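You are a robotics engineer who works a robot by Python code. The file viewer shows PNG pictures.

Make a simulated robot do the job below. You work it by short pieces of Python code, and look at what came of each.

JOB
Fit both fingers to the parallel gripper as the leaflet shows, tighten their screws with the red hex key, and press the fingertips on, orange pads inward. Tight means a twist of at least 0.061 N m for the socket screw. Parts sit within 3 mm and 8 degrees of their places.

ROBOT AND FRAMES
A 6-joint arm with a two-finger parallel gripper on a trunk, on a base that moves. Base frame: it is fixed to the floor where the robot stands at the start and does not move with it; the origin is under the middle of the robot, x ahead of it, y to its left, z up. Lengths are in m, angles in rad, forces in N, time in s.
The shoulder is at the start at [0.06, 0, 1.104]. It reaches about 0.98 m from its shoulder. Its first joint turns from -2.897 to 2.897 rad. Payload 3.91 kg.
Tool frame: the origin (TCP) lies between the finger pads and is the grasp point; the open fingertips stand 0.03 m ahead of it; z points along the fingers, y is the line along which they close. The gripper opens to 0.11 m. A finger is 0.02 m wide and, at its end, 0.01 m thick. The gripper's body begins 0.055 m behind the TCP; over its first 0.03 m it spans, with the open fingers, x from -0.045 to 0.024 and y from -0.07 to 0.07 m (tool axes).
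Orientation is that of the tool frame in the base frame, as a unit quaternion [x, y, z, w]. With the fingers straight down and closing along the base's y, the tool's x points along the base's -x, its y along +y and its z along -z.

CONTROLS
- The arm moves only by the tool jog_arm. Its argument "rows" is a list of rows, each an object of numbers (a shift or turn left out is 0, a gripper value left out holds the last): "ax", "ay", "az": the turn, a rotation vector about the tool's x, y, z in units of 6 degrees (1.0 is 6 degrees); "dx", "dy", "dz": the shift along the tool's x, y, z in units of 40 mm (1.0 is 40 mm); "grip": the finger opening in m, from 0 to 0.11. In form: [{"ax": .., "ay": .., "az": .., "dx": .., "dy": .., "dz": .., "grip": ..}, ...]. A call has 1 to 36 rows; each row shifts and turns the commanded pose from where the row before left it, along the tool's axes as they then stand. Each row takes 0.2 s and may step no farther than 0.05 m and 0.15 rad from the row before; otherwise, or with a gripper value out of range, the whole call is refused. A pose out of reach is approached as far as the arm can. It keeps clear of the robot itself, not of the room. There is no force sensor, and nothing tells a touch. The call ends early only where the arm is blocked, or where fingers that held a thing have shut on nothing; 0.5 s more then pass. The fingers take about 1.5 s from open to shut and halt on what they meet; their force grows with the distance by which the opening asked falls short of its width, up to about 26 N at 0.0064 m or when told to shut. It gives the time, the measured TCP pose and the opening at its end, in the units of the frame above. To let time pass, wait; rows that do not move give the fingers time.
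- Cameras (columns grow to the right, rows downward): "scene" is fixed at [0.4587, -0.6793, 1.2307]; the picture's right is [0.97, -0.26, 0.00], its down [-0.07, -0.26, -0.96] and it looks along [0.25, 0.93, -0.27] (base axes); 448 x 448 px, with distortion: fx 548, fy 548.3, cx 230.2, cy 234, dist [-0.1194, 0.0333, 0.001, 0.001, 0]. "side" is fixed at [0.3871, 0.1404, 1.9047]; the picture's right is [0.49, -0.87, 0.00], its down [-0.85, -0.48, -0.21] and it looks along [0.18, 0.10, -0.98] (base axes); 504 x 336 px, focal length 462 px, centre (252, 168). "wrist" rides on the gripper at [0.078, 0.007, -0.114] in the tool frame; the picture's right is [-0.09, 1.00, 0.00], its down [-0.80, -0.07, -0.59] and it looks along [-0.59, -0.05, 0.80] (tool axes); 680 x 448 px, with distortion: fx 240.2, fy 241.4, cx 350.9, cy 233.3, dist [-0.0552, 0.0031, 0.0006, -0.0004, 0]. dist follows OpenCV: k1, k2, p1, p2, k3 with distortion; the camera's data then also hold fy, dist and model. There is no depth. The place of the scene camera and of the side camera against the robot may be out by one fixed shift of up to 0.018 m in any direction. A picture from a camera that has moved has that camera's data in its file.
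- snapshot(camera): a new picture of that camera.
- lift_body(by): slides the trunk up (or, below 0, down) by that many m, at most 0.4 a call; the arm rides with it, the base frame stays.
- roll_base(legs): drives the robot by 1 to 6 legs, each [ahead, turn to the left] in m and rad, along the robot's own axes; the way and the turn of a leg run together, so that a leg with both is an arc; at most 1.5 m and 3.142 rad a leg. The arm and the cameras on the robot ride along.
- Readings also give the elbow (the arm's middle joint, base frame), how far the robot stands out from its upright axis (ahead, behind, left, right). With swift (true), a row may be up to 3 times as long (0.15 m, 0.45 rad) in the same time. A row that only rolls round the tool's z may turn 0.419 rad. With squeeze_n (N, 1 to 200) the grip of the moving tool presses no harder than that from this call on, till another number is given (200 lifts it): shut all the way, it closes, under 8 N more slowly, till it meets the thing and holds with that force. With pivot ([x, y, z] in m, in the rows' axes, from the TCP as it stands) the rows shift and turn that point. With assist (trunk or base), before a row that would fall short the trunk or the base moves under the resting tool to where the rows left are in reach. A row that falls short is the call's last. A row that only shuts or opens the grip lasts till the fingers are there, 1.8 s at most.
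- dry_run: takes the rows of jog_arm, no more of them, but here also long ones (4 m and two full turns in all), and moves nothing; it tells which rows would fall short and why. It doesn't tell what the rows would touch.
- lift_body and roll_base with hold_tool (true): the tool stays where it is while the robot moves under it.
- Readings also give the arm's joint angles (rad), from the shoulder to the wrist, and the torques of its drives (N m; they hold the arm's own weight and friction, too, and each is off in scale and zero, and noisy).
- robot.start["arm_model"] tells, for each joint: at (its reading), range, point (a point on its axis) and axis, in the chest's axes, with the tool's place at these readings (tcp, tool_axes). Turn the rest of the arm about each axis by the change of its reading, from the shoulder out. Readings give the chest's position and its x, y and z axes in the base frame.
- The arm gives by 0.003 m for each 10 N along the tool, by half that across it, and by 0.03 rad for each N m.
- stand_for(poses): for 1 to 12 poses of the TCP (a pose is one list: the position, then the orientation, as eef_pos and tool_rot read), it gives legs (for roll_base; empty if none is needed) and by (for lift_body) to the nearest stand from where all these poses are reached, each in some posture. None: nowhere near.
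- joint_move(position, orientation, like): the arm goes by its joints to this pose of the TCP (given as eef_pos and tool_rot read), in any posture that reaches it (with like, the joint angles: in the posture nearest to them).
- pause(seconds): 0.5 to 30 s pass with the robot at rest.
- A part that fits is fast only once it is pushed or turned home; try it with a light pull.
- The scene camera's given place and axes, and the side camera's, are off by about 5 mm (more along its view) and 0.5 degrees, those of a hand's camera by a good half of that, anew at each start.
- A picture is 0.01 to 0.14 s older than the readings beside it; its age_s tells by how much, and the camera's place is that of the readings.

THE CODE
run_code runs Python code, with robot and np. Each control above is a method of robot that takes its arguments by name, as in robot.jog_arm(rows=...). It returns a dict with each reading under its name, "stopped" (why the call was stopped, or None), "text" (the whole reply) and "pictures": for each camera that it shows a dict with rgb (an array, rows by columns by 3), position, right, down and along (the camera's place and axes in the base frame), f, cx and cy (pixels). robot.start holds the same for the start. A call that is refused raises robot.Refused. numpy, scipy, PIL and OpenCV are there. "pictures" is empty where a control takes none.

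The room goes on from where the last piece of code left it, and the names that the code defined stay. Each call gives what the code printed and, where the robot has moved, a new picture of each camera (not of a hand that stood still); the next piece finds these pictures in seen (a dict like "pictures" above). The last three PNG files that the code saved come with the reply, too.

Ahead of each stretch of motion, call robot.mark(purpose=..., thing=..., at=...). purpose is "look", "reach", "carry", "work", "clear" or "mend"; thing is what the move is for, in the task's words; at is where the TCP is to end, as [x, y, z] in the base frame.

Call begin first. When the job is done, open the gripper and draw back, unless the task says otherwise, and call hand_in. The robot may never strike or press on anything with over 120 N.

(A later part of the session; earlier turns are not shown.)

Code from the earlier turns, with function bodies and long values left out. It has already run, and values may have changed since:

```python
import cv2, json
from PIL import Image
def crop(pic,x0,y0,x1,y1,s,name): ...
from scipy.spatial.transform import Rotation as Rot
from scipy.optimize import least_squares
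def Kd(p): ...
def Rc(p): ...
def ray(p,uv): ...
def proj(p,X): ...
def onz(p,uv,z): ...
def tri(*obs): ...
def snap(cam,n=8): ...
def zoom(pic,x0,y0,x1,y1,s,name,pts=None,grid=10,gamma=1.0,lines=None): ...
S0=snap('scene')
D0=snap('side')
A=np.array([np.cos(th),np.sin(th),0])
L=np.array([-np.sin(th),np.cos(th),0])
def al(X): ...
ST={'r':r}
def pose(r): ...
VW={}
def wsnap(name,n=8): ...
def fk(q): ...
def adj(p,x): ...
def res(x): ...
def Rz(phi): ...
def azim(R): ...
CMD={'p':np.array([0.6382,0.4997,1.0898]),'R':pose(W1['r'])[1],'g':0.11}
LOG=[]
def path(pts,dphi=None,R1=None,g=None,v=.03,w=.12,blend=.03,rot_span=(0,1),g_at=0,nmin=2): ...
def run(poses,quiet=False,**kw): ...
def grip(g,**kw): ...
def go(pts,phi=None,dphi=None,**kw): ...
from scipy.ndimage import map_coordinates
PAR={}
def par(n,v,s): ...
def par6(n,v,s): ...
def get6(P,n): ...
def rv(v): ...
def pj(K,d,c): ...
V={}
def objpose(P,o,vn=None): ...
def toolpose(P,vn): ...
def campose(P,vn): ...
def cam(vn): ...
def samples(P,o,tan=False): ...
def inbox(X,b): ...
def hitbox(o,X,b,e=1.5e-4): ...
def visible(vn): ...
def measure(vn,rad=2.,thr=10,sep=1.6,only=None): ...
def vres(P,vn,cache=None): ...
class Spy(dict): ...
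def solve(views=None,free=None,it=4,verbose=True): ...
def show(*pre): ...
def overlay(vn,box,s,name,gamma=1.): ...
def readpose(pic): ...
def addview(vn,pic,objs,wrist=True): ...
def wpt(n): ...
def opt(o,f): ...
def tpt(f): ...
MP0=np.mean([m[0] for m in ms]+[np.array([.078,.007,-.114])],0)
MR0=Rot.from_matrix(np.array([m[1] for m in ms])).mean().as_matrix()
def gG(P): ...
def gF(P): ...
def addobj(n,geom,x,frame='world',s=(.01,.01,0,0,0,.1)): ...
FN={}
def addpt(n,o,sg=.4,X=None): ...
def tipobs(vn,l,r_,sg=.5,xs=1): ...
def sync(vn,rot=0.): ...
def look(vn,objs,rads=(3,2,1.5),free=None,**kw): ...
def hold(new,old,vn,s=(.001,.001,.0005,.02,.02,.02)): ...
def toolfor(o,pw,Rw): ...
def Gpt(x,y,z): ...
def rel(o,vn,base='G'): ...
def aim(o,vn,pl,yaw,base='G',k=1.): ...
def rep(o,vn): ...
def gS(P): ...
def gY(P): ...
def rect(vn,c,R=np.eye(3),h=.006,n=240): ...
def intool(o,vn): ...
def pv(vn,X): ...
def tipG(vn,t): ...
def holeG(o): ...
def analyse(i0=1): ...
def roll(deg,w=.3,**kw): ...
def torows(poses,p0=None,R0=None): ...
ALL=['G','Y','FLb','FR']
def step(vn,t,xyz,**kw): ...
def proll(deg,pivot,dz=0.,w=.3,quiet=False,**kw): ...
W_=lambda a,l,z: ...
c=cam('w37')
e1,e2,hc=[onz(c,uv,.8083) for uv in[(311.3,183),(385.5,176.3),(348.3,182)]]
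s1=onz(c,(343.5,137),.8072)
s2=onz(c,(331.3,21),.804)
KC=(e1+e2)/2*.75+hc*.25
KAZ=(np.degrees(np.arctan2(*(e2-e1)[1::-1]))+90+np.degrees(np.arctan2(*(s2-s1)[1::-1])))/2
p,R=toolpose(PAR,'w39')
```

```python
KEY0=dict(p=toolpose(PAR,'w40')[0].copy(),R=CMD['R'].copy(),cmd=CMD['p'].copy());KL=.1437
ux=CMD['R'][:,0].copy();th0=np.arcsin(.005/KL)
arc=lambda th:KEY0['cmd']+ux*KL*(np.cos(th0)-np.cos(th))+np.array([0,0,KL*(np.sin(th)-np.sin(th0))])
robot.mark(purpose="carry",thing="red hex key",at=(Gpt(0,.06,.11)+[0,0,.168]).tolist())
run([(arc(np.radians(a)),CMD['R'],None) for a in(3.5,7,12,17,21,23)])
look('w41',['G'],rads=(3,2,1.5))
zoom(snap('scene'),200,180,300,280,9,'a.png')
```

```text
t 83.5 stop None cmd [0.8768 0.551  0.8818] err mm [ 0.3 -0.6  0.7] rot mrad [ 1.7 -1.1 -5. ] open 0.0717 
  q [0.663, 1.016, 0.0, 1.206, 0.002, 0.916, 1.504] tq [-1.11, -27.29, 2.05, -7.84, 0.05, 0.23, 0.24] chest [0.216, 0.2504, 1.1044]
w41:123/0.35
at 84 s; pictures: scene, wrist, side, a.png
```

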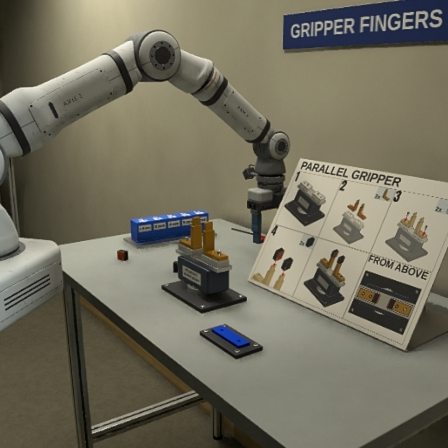

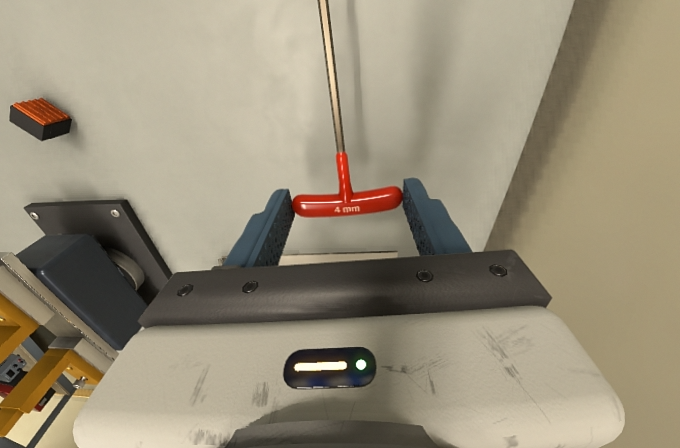

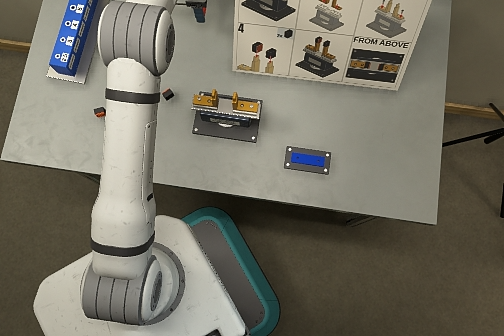

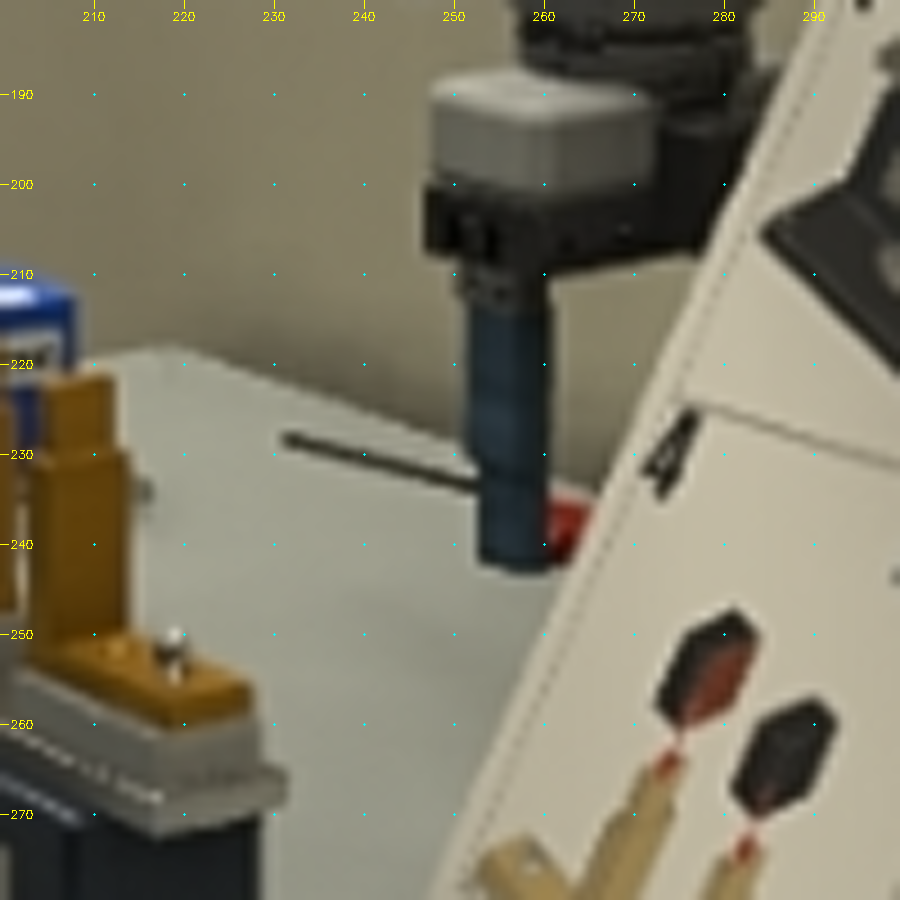

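```python
h4=FN['h4'](PAR,None);h25=FN['h25'](PAR,None);print(h4,h25,FN['h3'](PAR,None))
for k,v in dict(d=.045,L=.113,y0=-.029,y1=.013,z=.058,z0=.004,ro=.0075,ri=.003).items(): par('r_'+k,v,.005)
def gRk(P):
    r=lambda k:P['r_'+k]
    return [[-r('L'),r('L'),r('y0'),r('y1'),r('z0'),r('z')]],[[0,0,r('z'),r('ro')],[0,0,r('z'),r('ri')]]
addobj('RK',gRk,[h4[0],h4[1],0,0,0,np.arctan2(*(h4-h25)[1::-1])])
zoom(VW['w3'],590,250,680,335,10,'a.png');zoom(VW['w18'],0,190,150,305,7,'b.png');zoom(VW['w23'],570,220,680,335,8,'c.png')
```

```text
[0.6659 0.8076 0.867 ] [0.5826 0.7807 0.8673] [0.6243 0.7942 0.8674]
at 84 s; pictures: a.png, b.png, c.png
```

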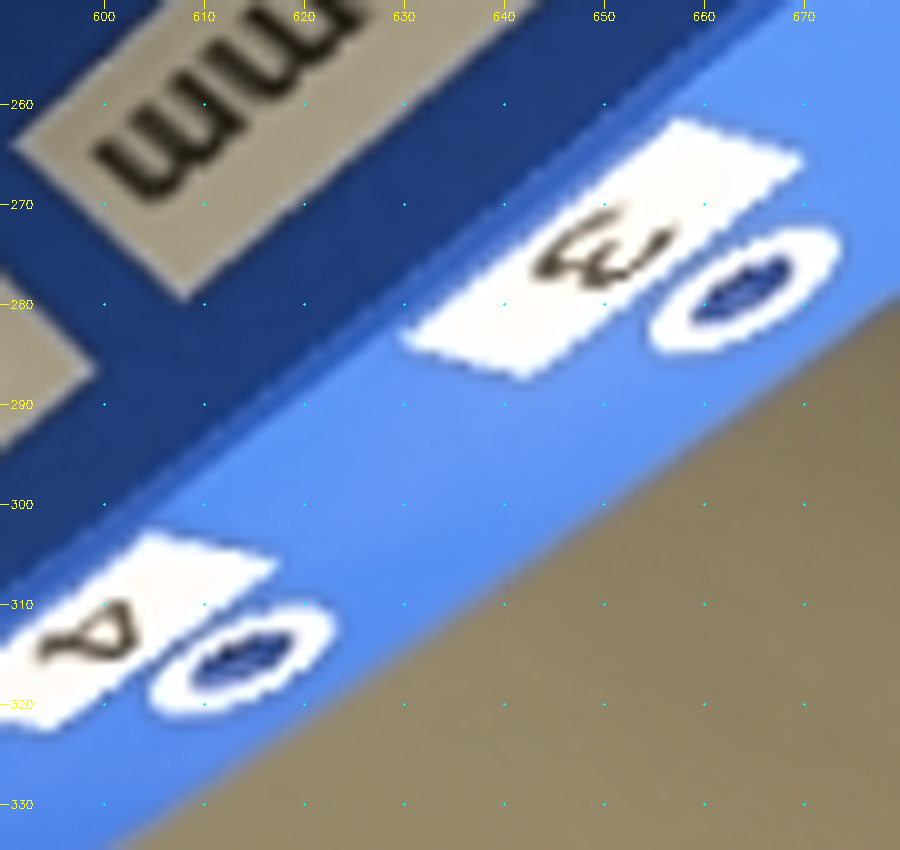

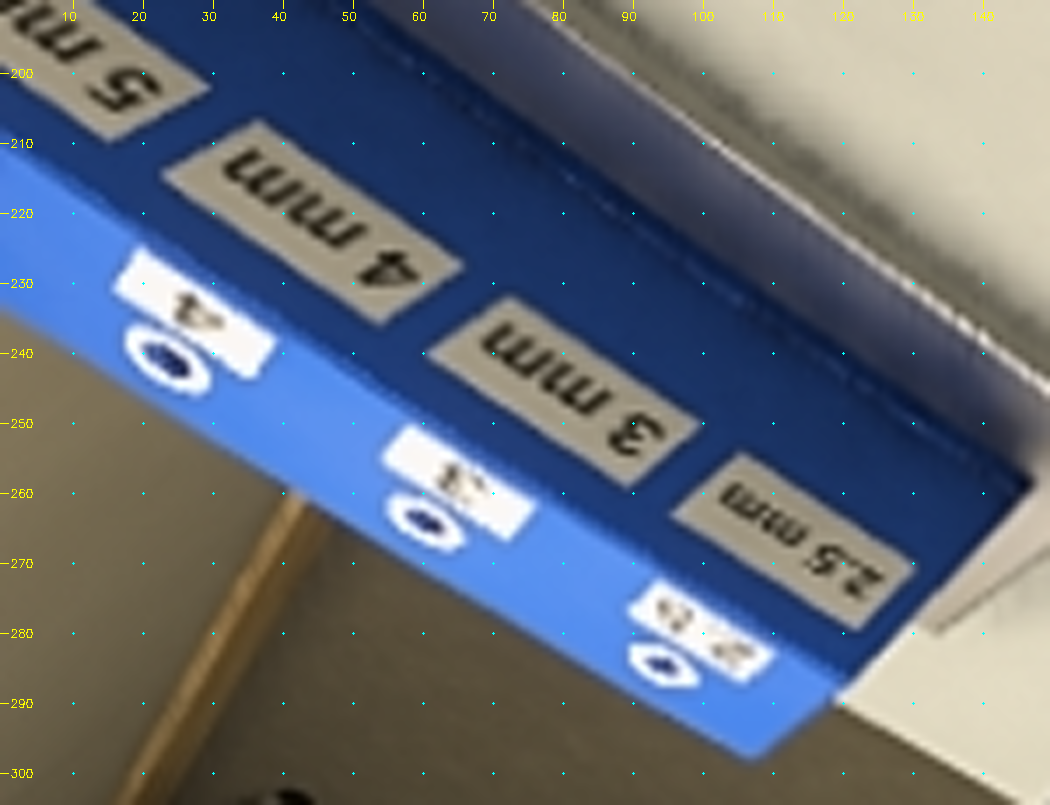

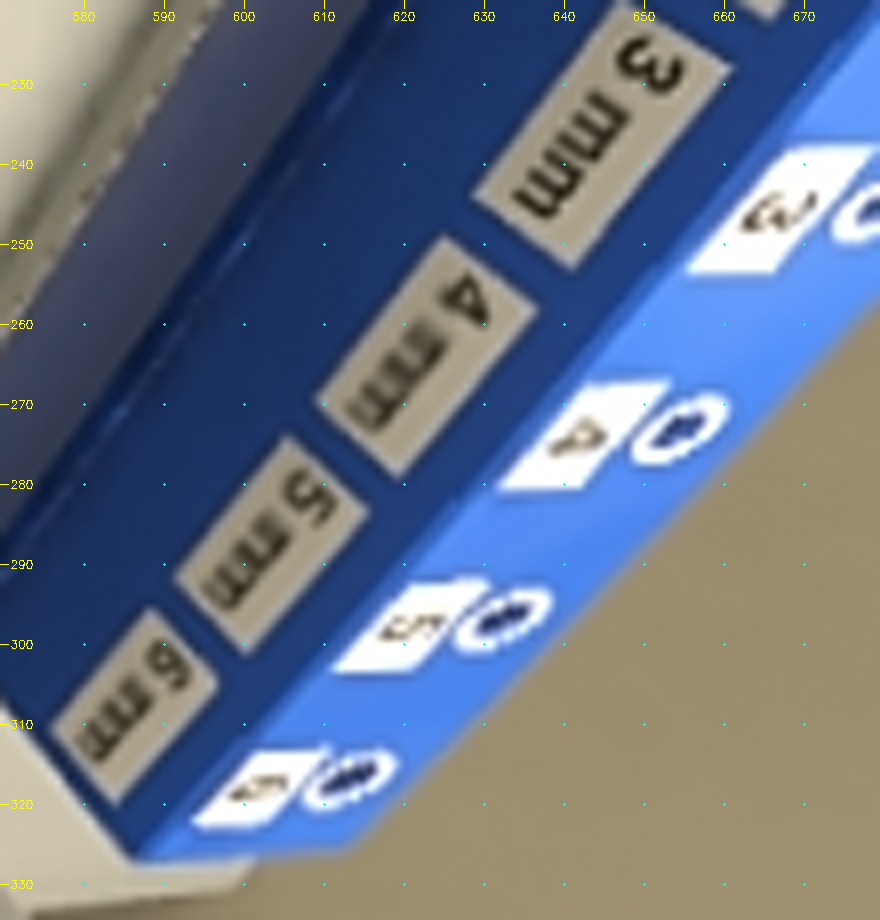

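```python
addpt('h4',dict(w3=(613.9,315.5),w18=(23.5,241),w23=(654.3,273.1)),.25);addpt('h3',dict(w3=(663.8,278.5),w18=(60.4,264)),.25);addpt('h25',dict(w18=(94.3,284.5)),.25)
addpt('h5',dict(w23=(632.3,297),D=(72.5,7)))
solve(it=2,verbose=False);show('m.','zt','G.','h4','h3','h25','h5','keytip')
h4=FN['h4'](PAR,None)
Image.fromarray(np.hstack([rect(vn,h4,h=.01,n=280) for vn in['w2','w3','w18','w23','D']]).astype(np.uint8)).save('a.png')
CH=np.mean([l[2]['chest position'] for l in LOG],0);CR=Rot.from_matrix(np.array([np.array(l[2]['chest axes']).T for l in LOG])).mean().as_matrix()
def ik(p,R,q0):
    def f(x):
        q=np.r_[x[:2],0,x[2:]];a,b=fk(q);return np.r_[CR@a+CH-p,.3*Rot.from_matrix((CR@b).T@R).as_rotvec()]
    q0=np.array(q0);s_=least_squares(f,np.r_[q0[:2],q0[3:]]);return np.r_[s_.x[:2],0,s_.x[2:]],np.linalg.norm(s_.fun)
p40,R40=toolpose(PAR,'w40');KT=R40.T@(FN['keytip'](PAR,None)-p40);KH=R40.T@(hc-p40);print(KT,KH)
for phi in(165,185,205,225):
    q=ST['r']['joint angles'];print('phi',phi)
    for t in np.linspace(0,1,9):
        R=Rz(KAZ+(phi-KAZ)*t)@rv([0,-np.radians(88)*t,0]);hp=(1-t)*np.array([.85,.60,1.0])+t*(h4+[0,0,.16]);q,e=ik(hp-R@KH,R,q)
        if t in(0,.5,.75,1): print('  ',q.round(2),round(e,4),(R[:,0]).round(2))
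```

```text
m.x=-4.73(0.10) m.y=2.45(0.08) m.z=1.74(0.29) m.a=-3.90(0.20) m.b=0.03(0.25) m.c=1.33(0.44)
zt=801.24(0.30)
G.x=667.53(0.08) G.y=359.54(0.08) G.z=0.00(0.00) G.a=0.00(0.00) G.b=0.00(0.00) G.c=364.93(0.44)
h4.x=666.04(0.28) h4.y=807.69(1.00) h4.z=866.61(0.59)
h3.x=624.26(0.31) h3.y=794.55(1.13) h3.z=866.56(0.65)
h25.x=582.47(0.47) h25.y=781.53(1.35) h25.z=866.25(0.97)
h5.x=707.87(0.71) h5.y=821.06(1.69) h5.z=866.72(1.03)
keytip.x=819.18(0.85) keytip.y=668.01(0.86) keytip.z=803.70(1.26)
[ 0.1426 -0.0027  0.029 ] [-0.0021 -0.0005  0.0241]
phi 165
   [0.58 0.83 0.   1.16 0.   1.15 1.59] 0.0 [-0.43  0.9   0.  ]
   [ 0.12  0.8   0.    1.39 -0.85  1.17  2.05] 0.0 [-0.55  0.46 -0.69]
   [-0.06  0.85  0.    1.49 -1.26  1.29  2.3 ] 0.0 [-0.36  0.19 -0.91]
   [-0.19  0.95  0.    1.55 -1.61  1.5   2.5 ] 0.0 [-0.03  0.01 -1.  ]
phi 185
   [0.58 0.83 0.   1.16 0.   1.15 1.59] 0.0 [-0.43  0.9   0.  ]
   [ 0.13  0.73  0.    1.51 -0.94  1.02  2.  ] 0.0 [-0.62  0.36 -0.69]
   [-0.05  0.74  0.    1.71 -1.49  1.09  2.38] 0.0 [-0.4   0.09 -0.91]
   [-0.16  0.83  0.    1.84 -1.97  1.34  2.71] 0.0 [-0.03 -0.   -1.  ]
phi 205
   [0.58 0.83 0.   1.16 0.   1.15 1.59] 0.0 [-0.43  0.9   0.  ]
   [ 0.14  0.67  0.    1.62 -1.03  0.87  1.96] 0.0 [-0.68  0.24 -0.69]
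   [-0.01  0.66  0.    1.89 -1.8   0.91  2.51] 0.0 [-0.41 -0.02 -0.91]
   [-0.05  0.76  0.    2.05 -2.45  1.27  2.93] 0.0 [-0.03 -0.01 -1.  ]
phi 225
   [0.58 0.83 0.   1.16 0.   1.15 1.59] 0.0 [-0.43  0.9   0.  ]
   [ 0.16  0.62  0.    1.72 -1.14  0.73  1.92] 0.0 [-0.71  0.12 -0.69]
   [ 0.07  0.6   0.    2.03 -2.21  0.78  2.69] 0.0 [-0.39 -0.12 -0.91]
   [ 0.11  0.73  0.    2.14 -2.99  1.27  3.1 ] 0.0 [-0.02 -0.02 -1.  ]
at 84 s; pictures: a.png
```

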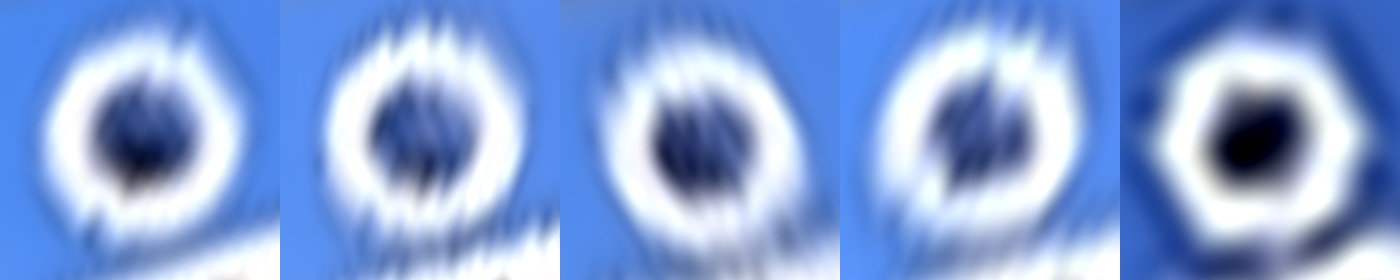

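```python
def tcam():
    m=get6(PAR,'m');q=dict(VW['w1']);q['position']=MP0+m[:3];q['right'],q['down'],q['along']=(rv(m[3:])@MR0).T;return q
def rowedges(im,row,c0,hw):
    xs=np.arange(c0-hw,c0+hw,.1);pr=np.stack([map_coordinates(im[...,k],[np.full_like(xs,row),xs],order=3) for k in range(3)],1).mean(1)
    g=np.gradient(pr);h=len(xs)//2;return xs[g[:h].argmin()],xs[h+g[h:].argmax()]
pts=[]
for row in range(5,145,15):
    a,b=rowedges(VW['w41']['rgbf'],row,323+row*(340.5-323)/150,9);o,v=ray(tcam(),((a+b)/2,row))
    z=.026
    for _ in range(3): X=o+v*(z-o[2])/v[2];z=.0241+(X[0]+.002)/.1447*.0052
    pts.append(X);print(row,round(b-a,1),X)
pts=np.array(pts);cf=np.polyfit(pts[:,0],pts[:,1],1);print(cf)
KT=np.array([.1428,np.polyval(cf,.1428),.0293]);KH=np.array([-.002,np.polyval(cf,-.002),.0241]);KD=(KT-KH)/np.linalg.norm(KT-KH);print(KT,KH,KD)
def upright(R,d):
    v=R@d;ax=np.cross(v,[0,0,-1]);return rv(ax/np.linalg.norm(ax)*np.arccos(-v[2]))@R
RI=upright(Rz(170)@rv([0,-np.radians(88),0]),KD)
sync('w41')
def ppath(pts,pivot,**kw):
    p0=CMD['p'];CMD['p']=p0+CMD['R']@pivot
    try: ps=path(pts,**kw)
    finally: CMD['p']=p0
    return [(p-R@pivot,R,g) for p,R,g in ps]
hp=h4+[0,0,.018]+RI@(KH-KT)
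PS=ppath([W_(.99,.25,.99),hp+[0,0,.02],hp],KH,R1=RI,dphi=170-KAZ,rot_span=(.15,.93),blend=.06,v=.03,w=.11)
for p,R,g in PS: print(al(p+R@KT),al(p+R@MP0),al(p-R[:,2]*.205))
print(robot.dry_run(rows=torows(PS))['text'])
```

```text
5 10.6 [ 0.096  -0.0007  0.0276]
20 10.5 [ 0.0906 -0.0007  0.0274]
35 9.8 [ 0.085  -0.0007  0.0272]
50 9.8 [ 0.0792 -0.0006  0.027 ]
65 9.9 [ 0.0731 -0.0005  0.0268]
80 9.5 [ 0.0667 -0.0005  0.0266]
95 8.9 [ 0.0601 -0.0005  0.0263]
110 9.0 [ 0.053  -0.0003  0.0261]
125 8.6 [ 0.0456 -0.0003  0.0258]
140 8.5 [ 0.0377 -0.0003  0.0255]
[-0.0075 -0.    ]
[ 0.1428 -0.0011  0.0293] [-0.002   0.      0.0241] [ 0.9993 -0.0075  0.0359]
sync mm [-0.14 -0.49  0.95] mrad [ 2.5 -0.3 -3.1]
[1.0027 0.3439 0.8579] [1.0153 0.2809 1.0006] [1.0149 0.2016 1.0922]
[1.0001 0.3492 0.8714] [1.0126 0.2863 1.0141] [1.0122 0.2069 1.1057]
[0.9965 0.3564 0.8894] [1.009  0.2934 1.0321] [1.0087 0.2141 1.1237]
[0.993  0.3635 0.9075] [1.0055 0.3006 1.0501] [1.0051 0.2213 1.1418]
[0.9839 0.3695 0.9164] [0.9978 0.3161 1.0628] [0.9998 0.2426 1.1592]
[0.9726 0.3744 0.9212] [0.9871 0.3349 1.0719] [0.9916 0.2705 1.1744]
[0.9614 0.3802 0.9248] [0.9749 0.3548 1.0786] [0.9807 0.2999 1.1864]
[0.9503 0.3873 0.9265] [0.9613 0.376  1.0821] [0.9673 0.3308 1.1945]
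[0.9397 0.3954 0.9258] [0.9466 0.3978 1.082 ] [0.9517 0.3628 1.1979]
[0.93   0.4041 0.9225] [0.9313 0.4198 1.0782] [0.9343 0.3947 1.1967]
[0.9215 0.4129 0.9171] [0.9159 0.4411 1.0708] [0.9156 0.4259 1.1911]
[0.9143 0.4213 0.9111] [0.9005 0.461  1.0618] [0.8958 0.4552 1.1828]
[0.9085 0.429  0.906 ] [0.8854 0.4792 1.0523] [0.8752 0.4823 1.1731]
[0.9041 0.4364 0.9016] [0.8709 0.4957 1.0425] [0.8543 0.507  1.1621]
[0.9013 0.4437 0.8982] [0.8571 0.5107 1.0325] [0.8333 0.5293 1.1499]
[0.8999 0.451  0.8958] [0.8443 0.5242 1.0224] [0.8126 0.5492 1.1367]
[0.9    0.4586 0.8944] [0.8327 0.5363 1.0123] [0.7926 0.5667 1.1226]
[0.9015 0.4667 0.894 ] [0.8225 0.5474 1.0023] [0.7735 0.5819 1.1077]
[0.9042 0.4755 0.8948] [0.8136 0.5575 0.9926] [0.7557 0.5949 1.0922]
[0.9081 0.4852 0.8966] [0.8064 0.5668 0.9832] [0.7395 0.606  1.0763]
[0.9129 0.4959 0.8997] [0.8008 0.5756 0.9742] [0.7251 0.6154 1.0601]
[0.9125 0.5113 0.9025] [0.7959 0.5896 0.9714] [0.7161 0.6292 1.0536]
[0.9113 0.5154 0.8895] [0.7946 0.5937 0.9584] [0.7149 0.6333 1.0407]
[0.9113 0.5154 0.8846] [0.7946 0.5937 0.9535] [0.7149 0.6333 1.0357]
every row is in reach
at 84 s; pictures: scene, wrist, side
```

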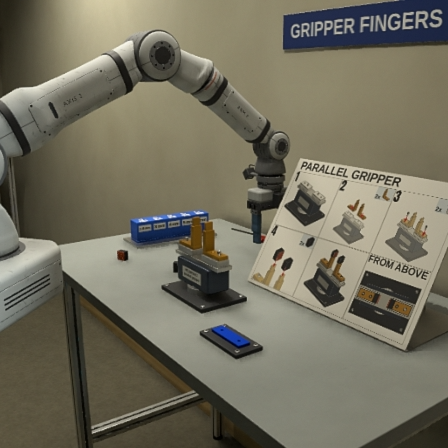

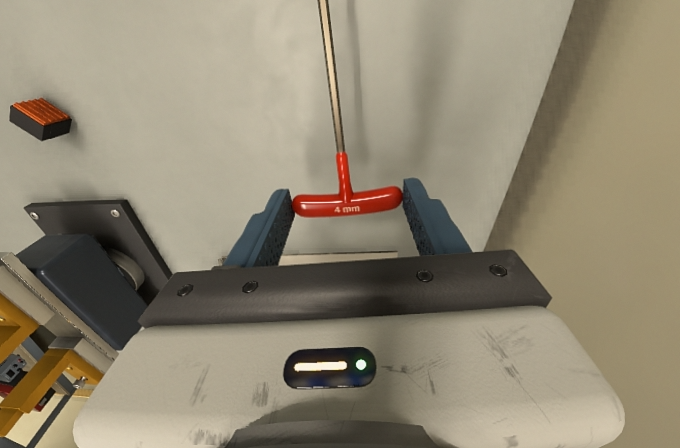

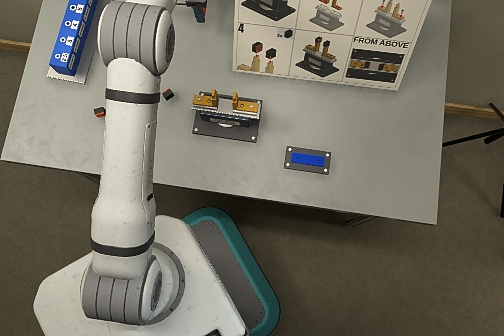

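```python
robot.mark(purpose="carry",thing="red hex key",at=(PS[-1][0]-[0,0,.065]).tolist())
run(PS,squeeze_n=4)
def keycheck(vn):
    addview(vn,wsnap(vn),[]);V[vn]['cmd']=(CMD['p'].copy(),CMD['R'].copy());p,R=toolpose(PAR,vn);T=p+R@KT
    print('tip-hole mm',(T-h4)*1e3,'dir',R@KD)
    s_,d_=snap('scene'),snap('side');VW[vn+'s']=s_;VW[vn+'d']=d_
    zoom(s_,145,155,195,225,14,'a.png',pts=pv('S',[T,p+R@KH,h4]));zoom(d_,30,0,95,45,14,'b.png',pts=pv('D',[T,p+R@KH,h4]));return T
keycheck('w42')
print(np.abs(VW['w42']['rgbf'][195:215,300:390]-VW['w41']['rgbf'][195:215,300:390]).mean())
Image.fromarray(np.hstack([cv2.resize(VW[v]['rgb'][0:230,280:410],None,fx=4,fy=4,interpolation=cv2.INTER_CUBIC) for v in('w41','w42')])).save('c.png')
```

```text
t 88.8 stop None cmd [0.6422 0.8119 1.0284] err mm [1.1 1.9 3.3] rot mrad [5.4 4.1 0.1] open 0.0719 
  q [-0.188, 0.906, 0.0, 1.627, -1.688, 1.443, 2.55] tq [-0.83, -24.65, 1.99, -6.56, -0.64, 1.07, 0.22] chest [0.2159, 0.2503, 1.1045]
tip-hole mm [ 0.4977  2.3789 21.2244] dir [-0.0036  0.005  -1.    ]
42.5747
at 89 s; pictures: scene, wrist, side, a.png, b.png, c.png
```

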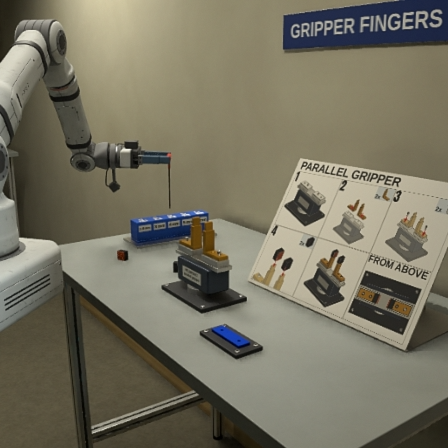

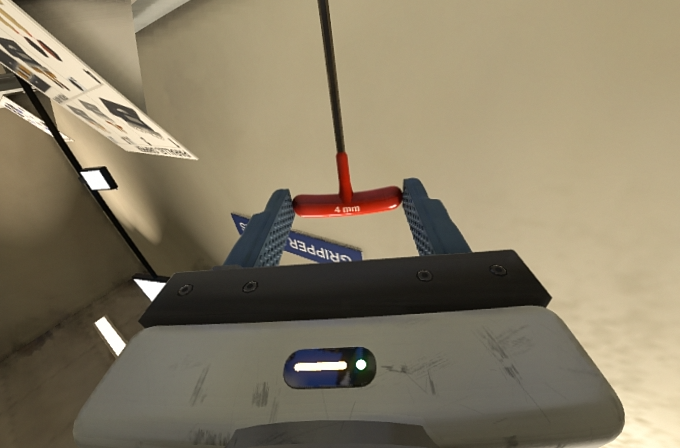

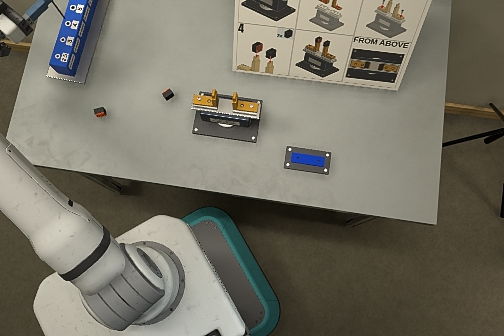

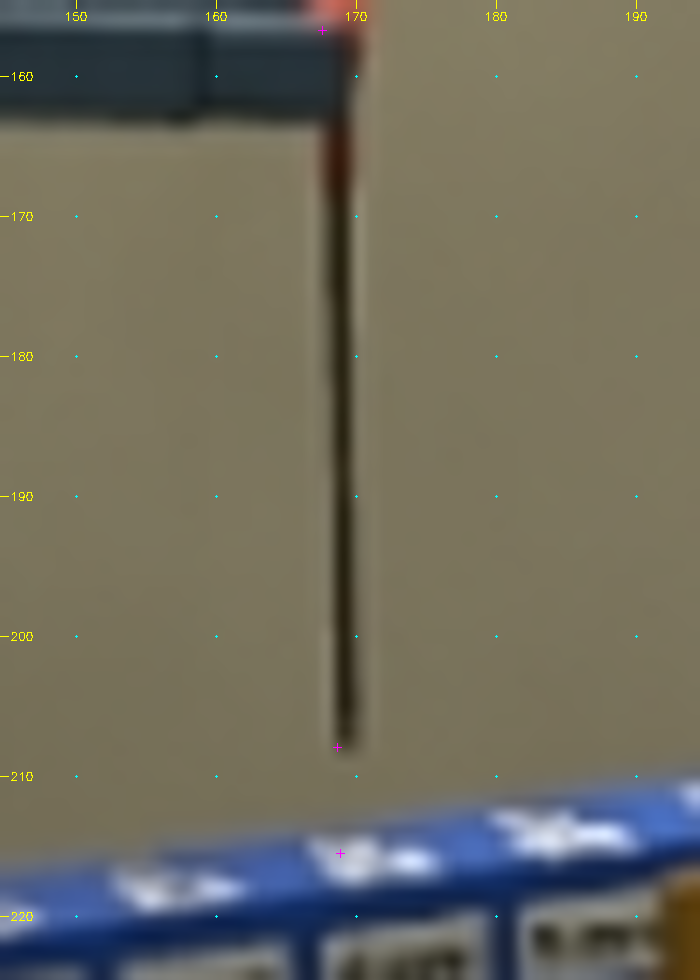

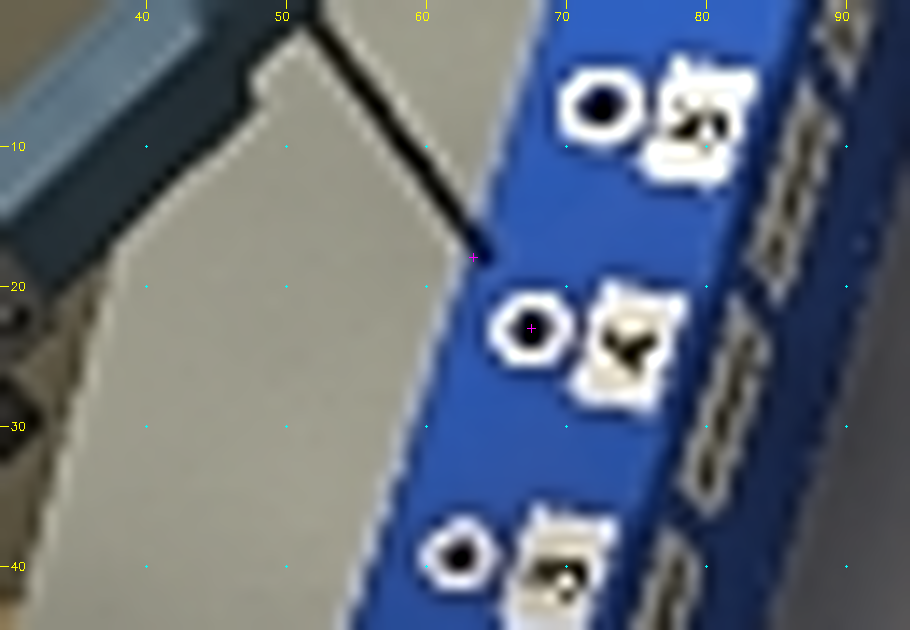

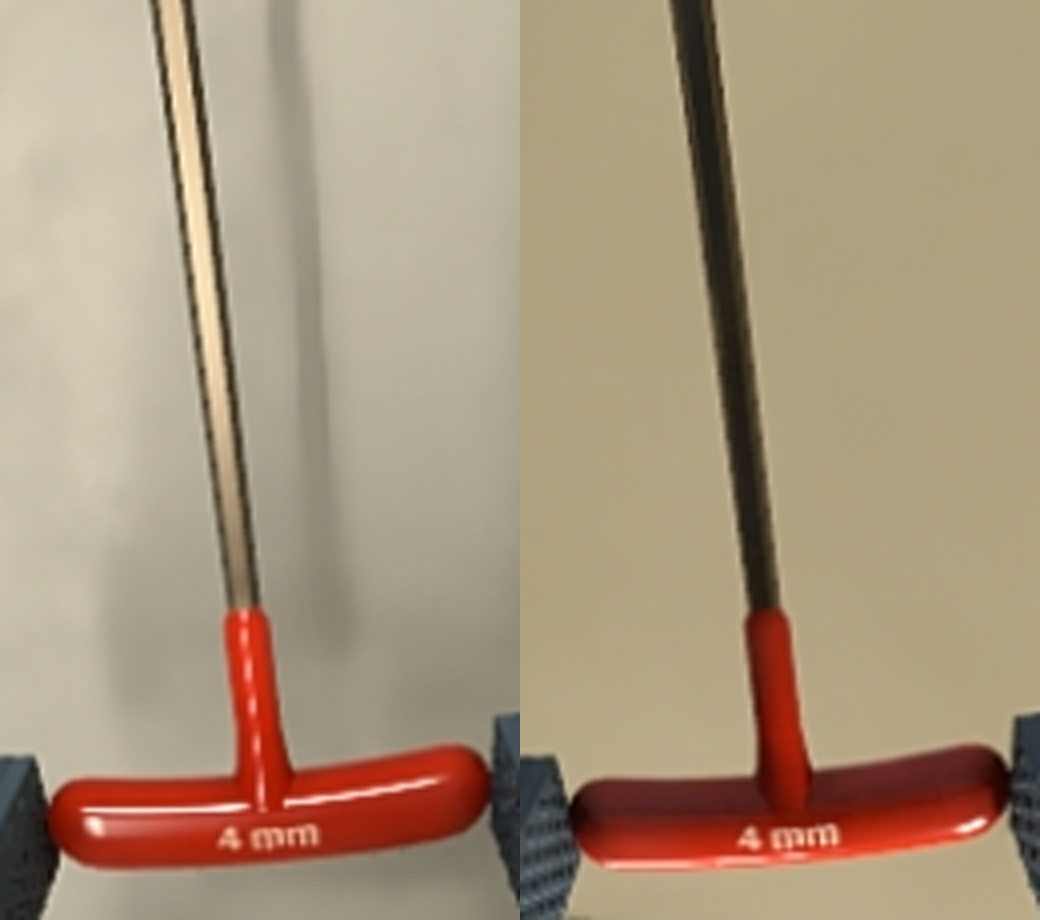

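```python
def shaftobs(cn,pic,bg,T,d,s0,s1,hw=3):
    im=(pic['rgbf']/255).mean(2);b=(bg['rgbf']/255).mean(2);a,c=pv(cn,[T-d*s0,T-d*s1]);out=[]
    for row in range(max(0,int(min(a[1],c[1]))+1),int(max(a[1],c[1]))+1):
        x=a[0]+(c[0]-a[0])*(row-a[1])/(c[1]-a[1]);xs=np.arange(int(round(x))-hw,int(round(x))+hw+1)
        ra=im[row,xs]/b[row,xs];w_=np.clip(np.median(ra[[0,-1]])-ra-.05,0,None)
        if w_.sum()>.2: out.append(((w_*xs).sum()/w_.sum(),row))
    return np.array(out)
def lineres(cn,ob,T,d,s):
    a,c=pv(cn,[T,T-d*s]);t=(c-a)/np.linalg.norm(c-a);return (ob-a)@np.array([-t[1],t[0]])
def keyfix(vn,lo=.004):
    p,R=toolpose(PAR,vn);T=p+R@KT;d=R@KD
    oS=shaftobs('S',VW[vn+'s'],S0,T,d,max(lo,.878-T[2]),.1);oD=shaftobs('D',VW[vn+'d'],D0,T,d,max(lo,.90-T[2]),.085)
    f=lambda x:np.r_[lineres('S',oS,T+[x[0],x[1],0],d,.1),lineres('D',oD,T+[x[0],x[1],0],d,.1)]
    s_=least_squares(f,[0,0],x_scale=.001);print('cam offset mm',s_.x*1e3,len(oS),len(oD),np.std(s_.fun));return T,np.r_[s_.x,0]
T,off=keyfix('w42')
Te=T+.6*off;print((Te-h4)*1e3)
go([CMD['p']+h4+[0,0,.004]-Te],v=.008)
keycheck('w43');T,off=keyfix('w43');print((T+.6*off-h4)*1e3)
```

```text
cam offset mm [2.6546 3.207 ] 34 16 0.28851648801812907
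[ 2.0905  4.3032 21.2244]
t 90.0 stop None cmd [0.6402 0.8076 1.0112] err mm [0.7 0.7 1.2] rot mrad [ 3.8  2.7 -1.2] open 0.0719 
  q [-0.19, 0.934, 0.0, 1.641, -1.691, 1.449, 2.588] tq [-0.62, -24.47, 2.06, -6.7, -0.67, 1.11, 0.19] chest [0.216, 0.2504, 1.1045]
tip-hole mm [-2.2688 -3.3102  2.0537] dir [-0.0025  0.0032 -1.    ]
cam offset mm [2.5378 4.21  ] 31 12 0.24122769653038237
[-0.7461 -0.7842  2.0537]
at 90 s; pictures: scene, wrist, side, a.png, b.png
```

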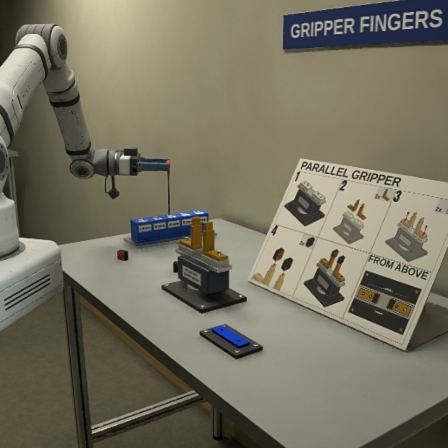

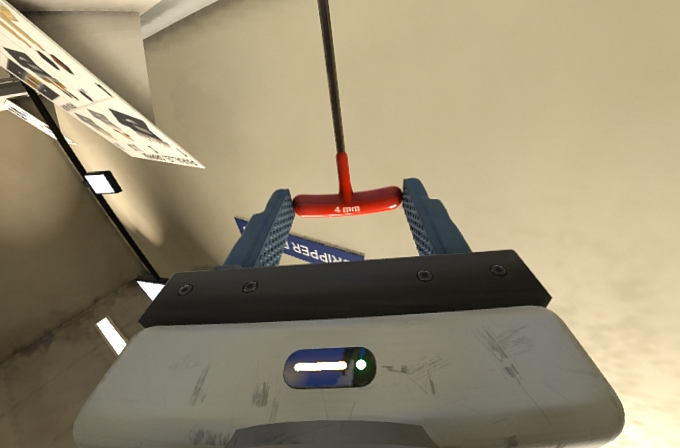

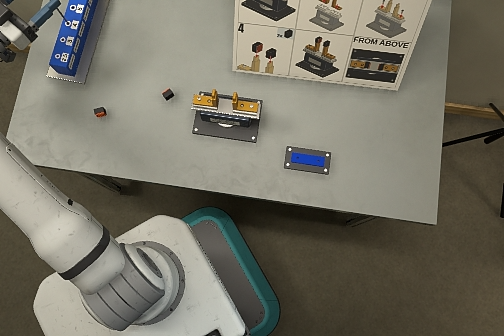

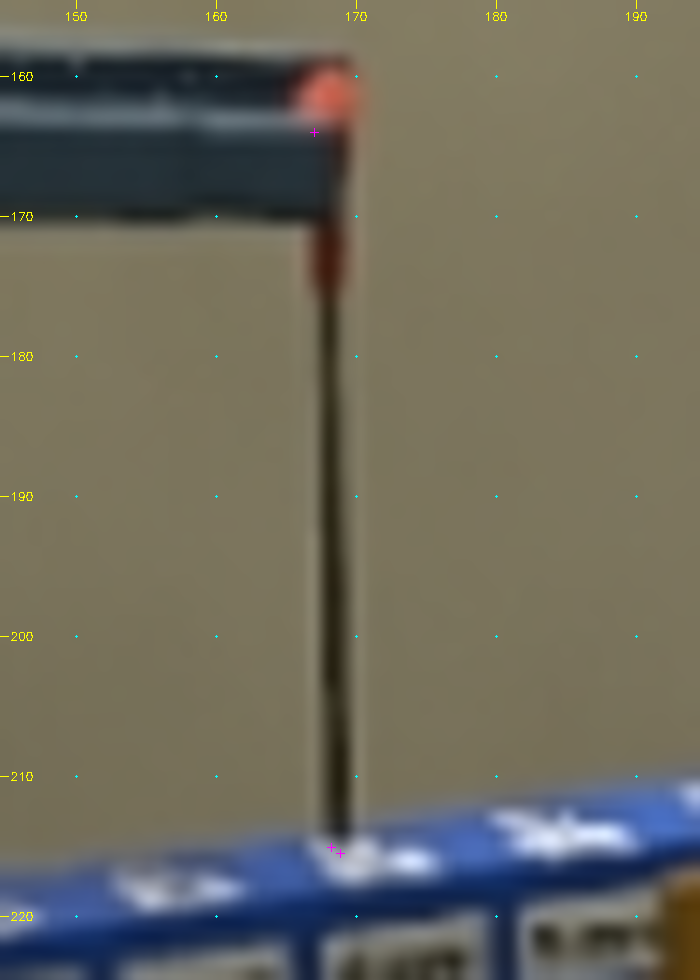

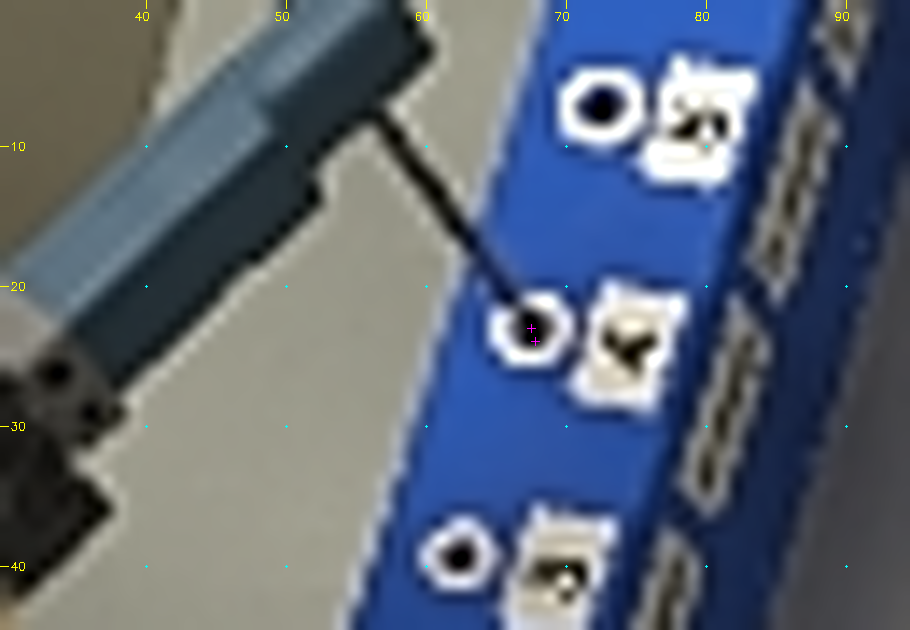

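```python
out=[]
for vn in('w42','w43'):
    p,R=toolpose(PAR,vn);T=p+R@KT+[.0011,0,0];d=R@KD
    a,c=pv('D',[T,T-d*.05]);t=(a-c)/np.linalg.norm(a-c);n=np.array([-t[1],t[0]])
    ra=(VW[vn+'d']['rgbf'][...,2]+5)/(D0['rgbf'][...,2]+5)
    s_=np.arange(-4,3.1,.5)
    print(vn,a,[round(float(np.sum(1-map_coordinates(ra,(a+k*t+np.arange(-2,2.1,.5)[:,None]*n).T[::-1],order=1))*.5),2) for k in s_])
    out.append(cv2.resize(np.clip(ra[8:32,55:79]*180,0,255).astype(np.uint8),None,fx=24,fy=24,interpolation=cv2.INTER_NEAREST))
print(s_,pv('D',h4),pv('D',h4+[0,.001,0]),pv('D',h4+[0.001,0,0]),pv('D',h4+[0,0,.001]))
Image.fromarray(np.hstack(out)).save('a.png')
```

```text
w42 [63.6053 17.5087] [1.29, 1.18, 1.11, 1.1, 1.09, 1.08, 1.16, 1.2, 1.16, 1.17, 1.02, 0.73, 0.53, 0.48, 0.49]
w43 [68.0151 23.5453] [1.2, 1.27, 1.17, 0.98, 0.96, 0.94, 0.98, 1.19, 1.11, 0.76, 0.54, 0.72, 1.0, 1.14, 1.1]
[-4.  -3.5 -3.  -2.5 -2.  -1.5 -1.  -0.5  0.   0.5  1.   1.5  2.   2.5  3. ] [[67.4838 22.9811]] [[67.1442 22.7969]] [[67.7133 22.6559]] [[67.325  22.7729]]
at 90 s; pictures: a.png
```

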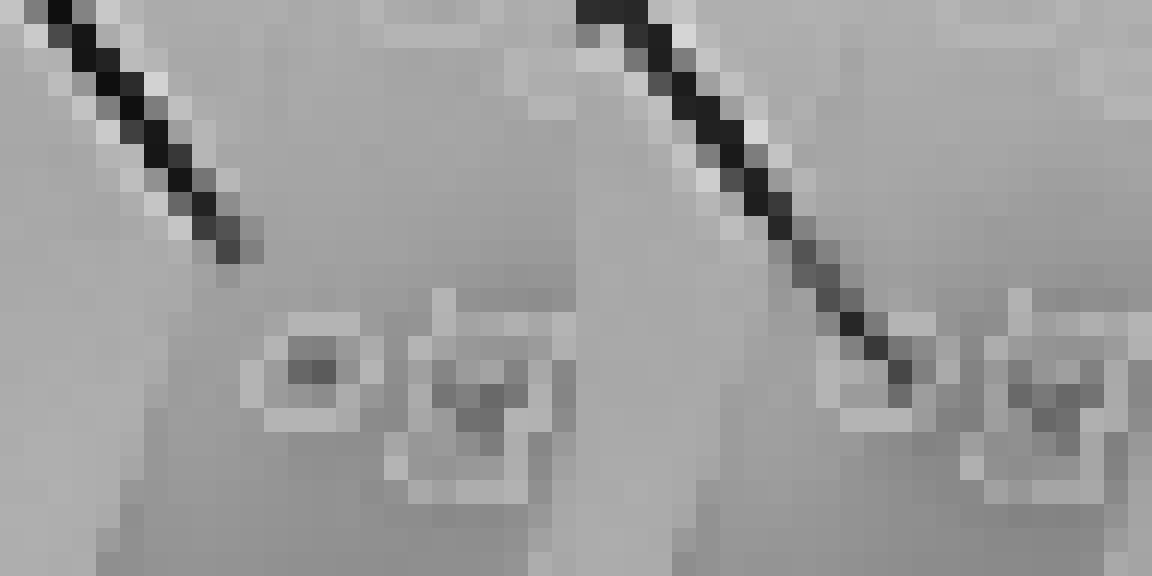

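```python
q=CMD['p']+[.0013,.0035,0]
run([(q-[0,0,d],CMD['R'],None) for d in(0,0,.002,.005,.007)])
keycheck('w44')
Image.fromarray(np.hstack([cv2.resize(VW[v]['rgb'][0:230,280:410],None,fx=4,fy=4,interpolation=cv2.INTER_CUBIC) for v in('w43','w44')])).save('c.png')
def shift(a,b,box):
    x0,y0,x1,y1=box;f=lambda v:np.float32((VW[v]['rgbf'][y0:y1,x0:x1,0]-VW[v]['rgbf'][y0:y1,x0:x1,1])/(VW[v]['rgbf'][y0:y1,x0:x1].sum(2)+20))
    return cv2.findTransformECC(f(a),f(b),np.eye(2,3,dtype=np.float32),cv2.MOTION_TRANSLATION)[1][:,2]
print(shift('w43','w44',(300,140,395,222)))
```

```text
t 91.3 stop None cmd [0.6415 0.8111 1.0042] err mm [1.1 1.2 0.2] rot mrad [ 3.7  1.4 -1.3] open 0.0719 
  q [-0.19, 0.955, 0.0, 1.618, -1.689, 1.449, 2.587] tq [-1.16, -24.14, 1.96, -6.86, -0.6, 1.19, 0.24] chest [0.2159, 0.2504, 1.1044]
tip-hole mm [-0.6531  0.649  -5.4078] dir [-0.0034  0.0039 -1.    ]
[-0.0114  0.0285]
at 91 s; pictures: scene, wrist, side, a.png, b.png, c.png
```

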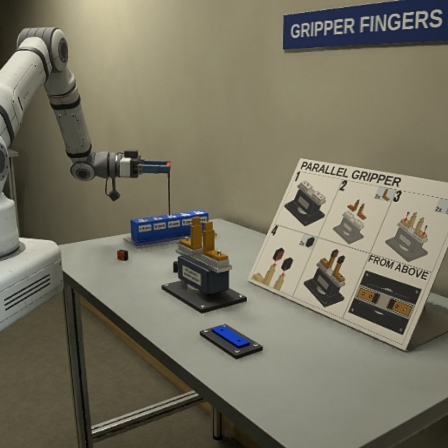

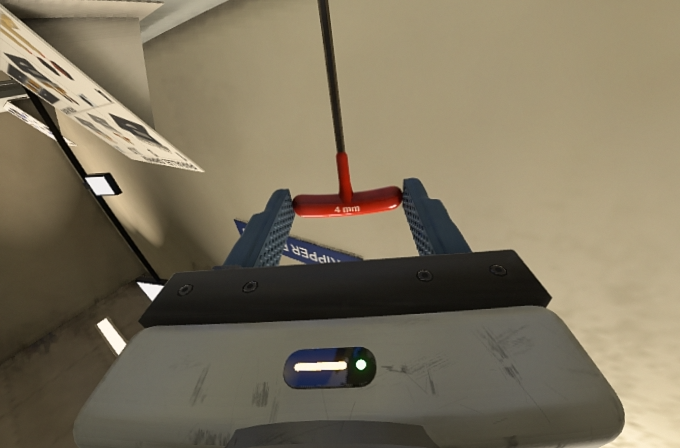

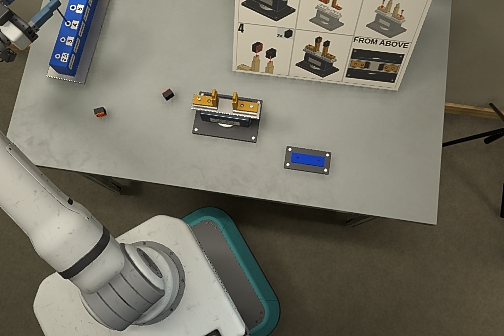

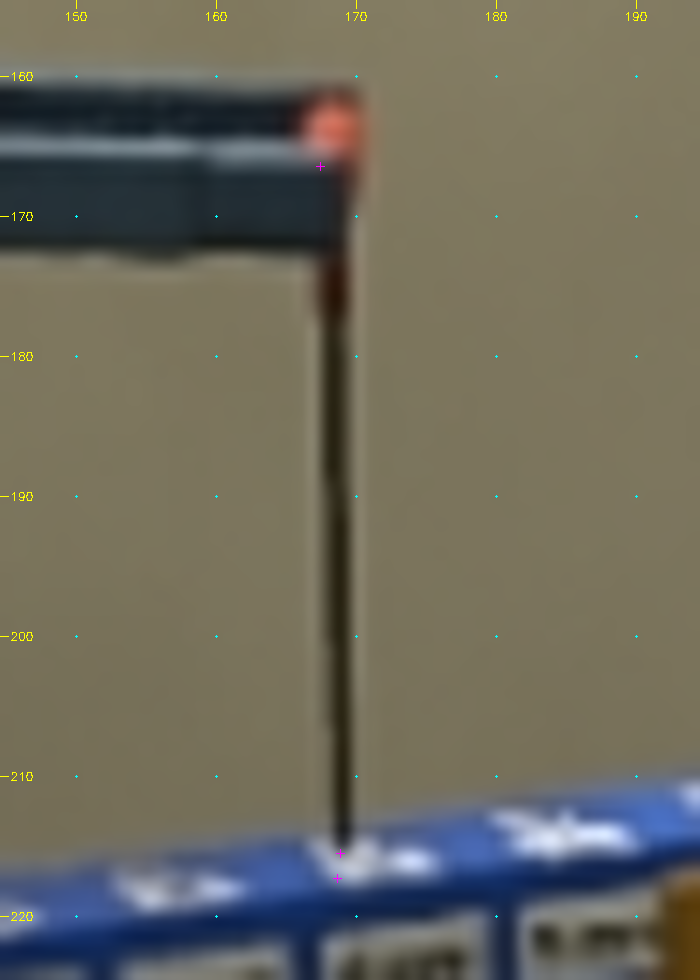

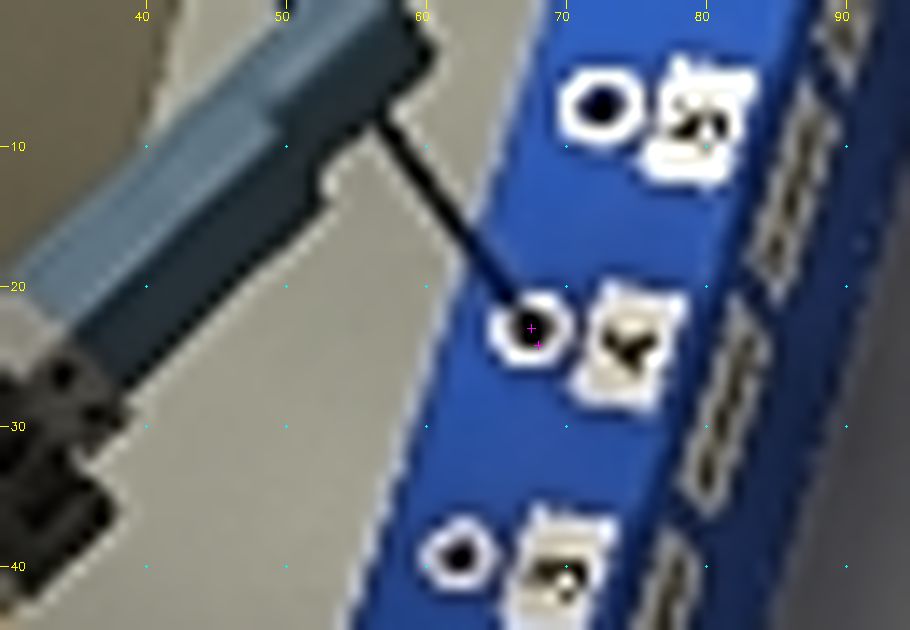

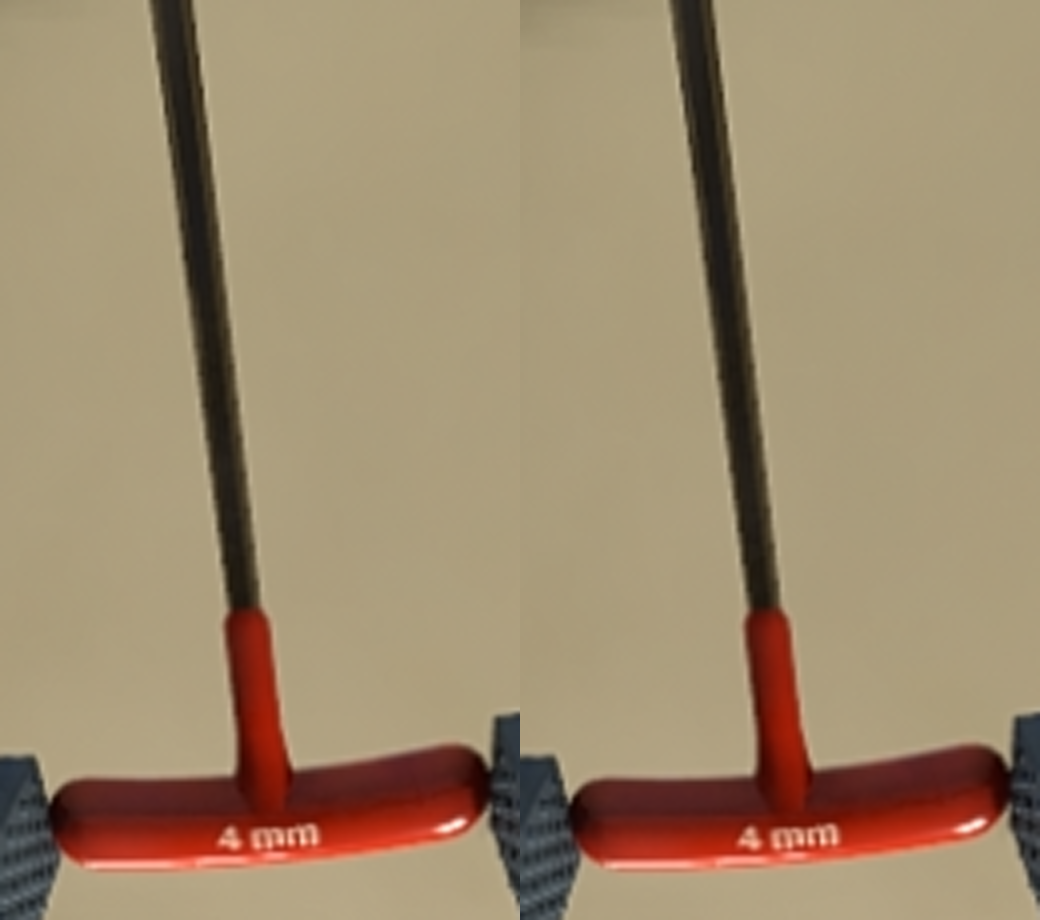

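```python
go([CMD['p']+[-.0002,-.0003,-.028]],v=.01)
def keydepth(vn):
    addview(vn,wsnap(vn,4),[]);V[vn]['cmd']=(CMD['p'].copy(),CMD['R'].copy());p,R=toolpose(PAR,vn);T=p+R@KT;sh=shift('w43',vn,(300,140,395,222));print((T-h4)*1e3,sh,ST['r']['joint torques']);return T[2]-h4[2],sh
dep,sh=keydepth('w45')
while abs(sh[1])<.4 and dep>-.06 and ST['r']['joint torques'][1]<-22.7:
    go([CMD['p']-[0,0,.0055]],quiet=True);dep,sh=keydepth('w45')
```

```text
t 92.7 stop None cmd [0.6413 0.8108 0.9762] err mm [-0.3  1.6  0.9] rot mrad [ 3.7  1.4 -1.3] open 0.0719 
  q [-0.192, 1.011, 0.0, 1.599, -1.693, 1.454, 2.625] tq [-0.88, -25.0, 1.85, -6.57, -0.64, 1.29, 0.26] chest [0.2159, 0.2504, 1.1044]
[ -1.6816   1.1259 -33.5412] [-0.0311  0.0288] [-0.88, -25.0, 1.85, -6.57, -0.64, 1.29, 0.26]
[ -1.8321   1.3397 -38.2492] [0.0103 0.0263] [-0.8, -25.18, 1.89, -6.33, -0.68, 1.24, 0.28]
[ -0.6987   1.6958 -43.8431] [-0.0037  0.0277] [-1.2, -24.93, 2.03, -6.62, -0.72, 1.29, 0.27]
[ -0.2921   1.6661 -47.7854] [-0.0033 -0.025 ] [-1.22, -24.82, 1.71, -6.66, -0.67, 1.14, 0.24]
[ -0.5455   0.6025 -52.3848] [-0.0063 -0.0113] [-1.11, -22.89, 1.69, -5.4, -0.31, 0.46, 0.33]
[ -0.1234   0.6287 -57.1161] [0.6236 6.0916] [-0.89, -21.38, 1.81, -4.49, 0.25, -0.1, 0.25]
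at 96 s; pictures: scene, wrist, side
```

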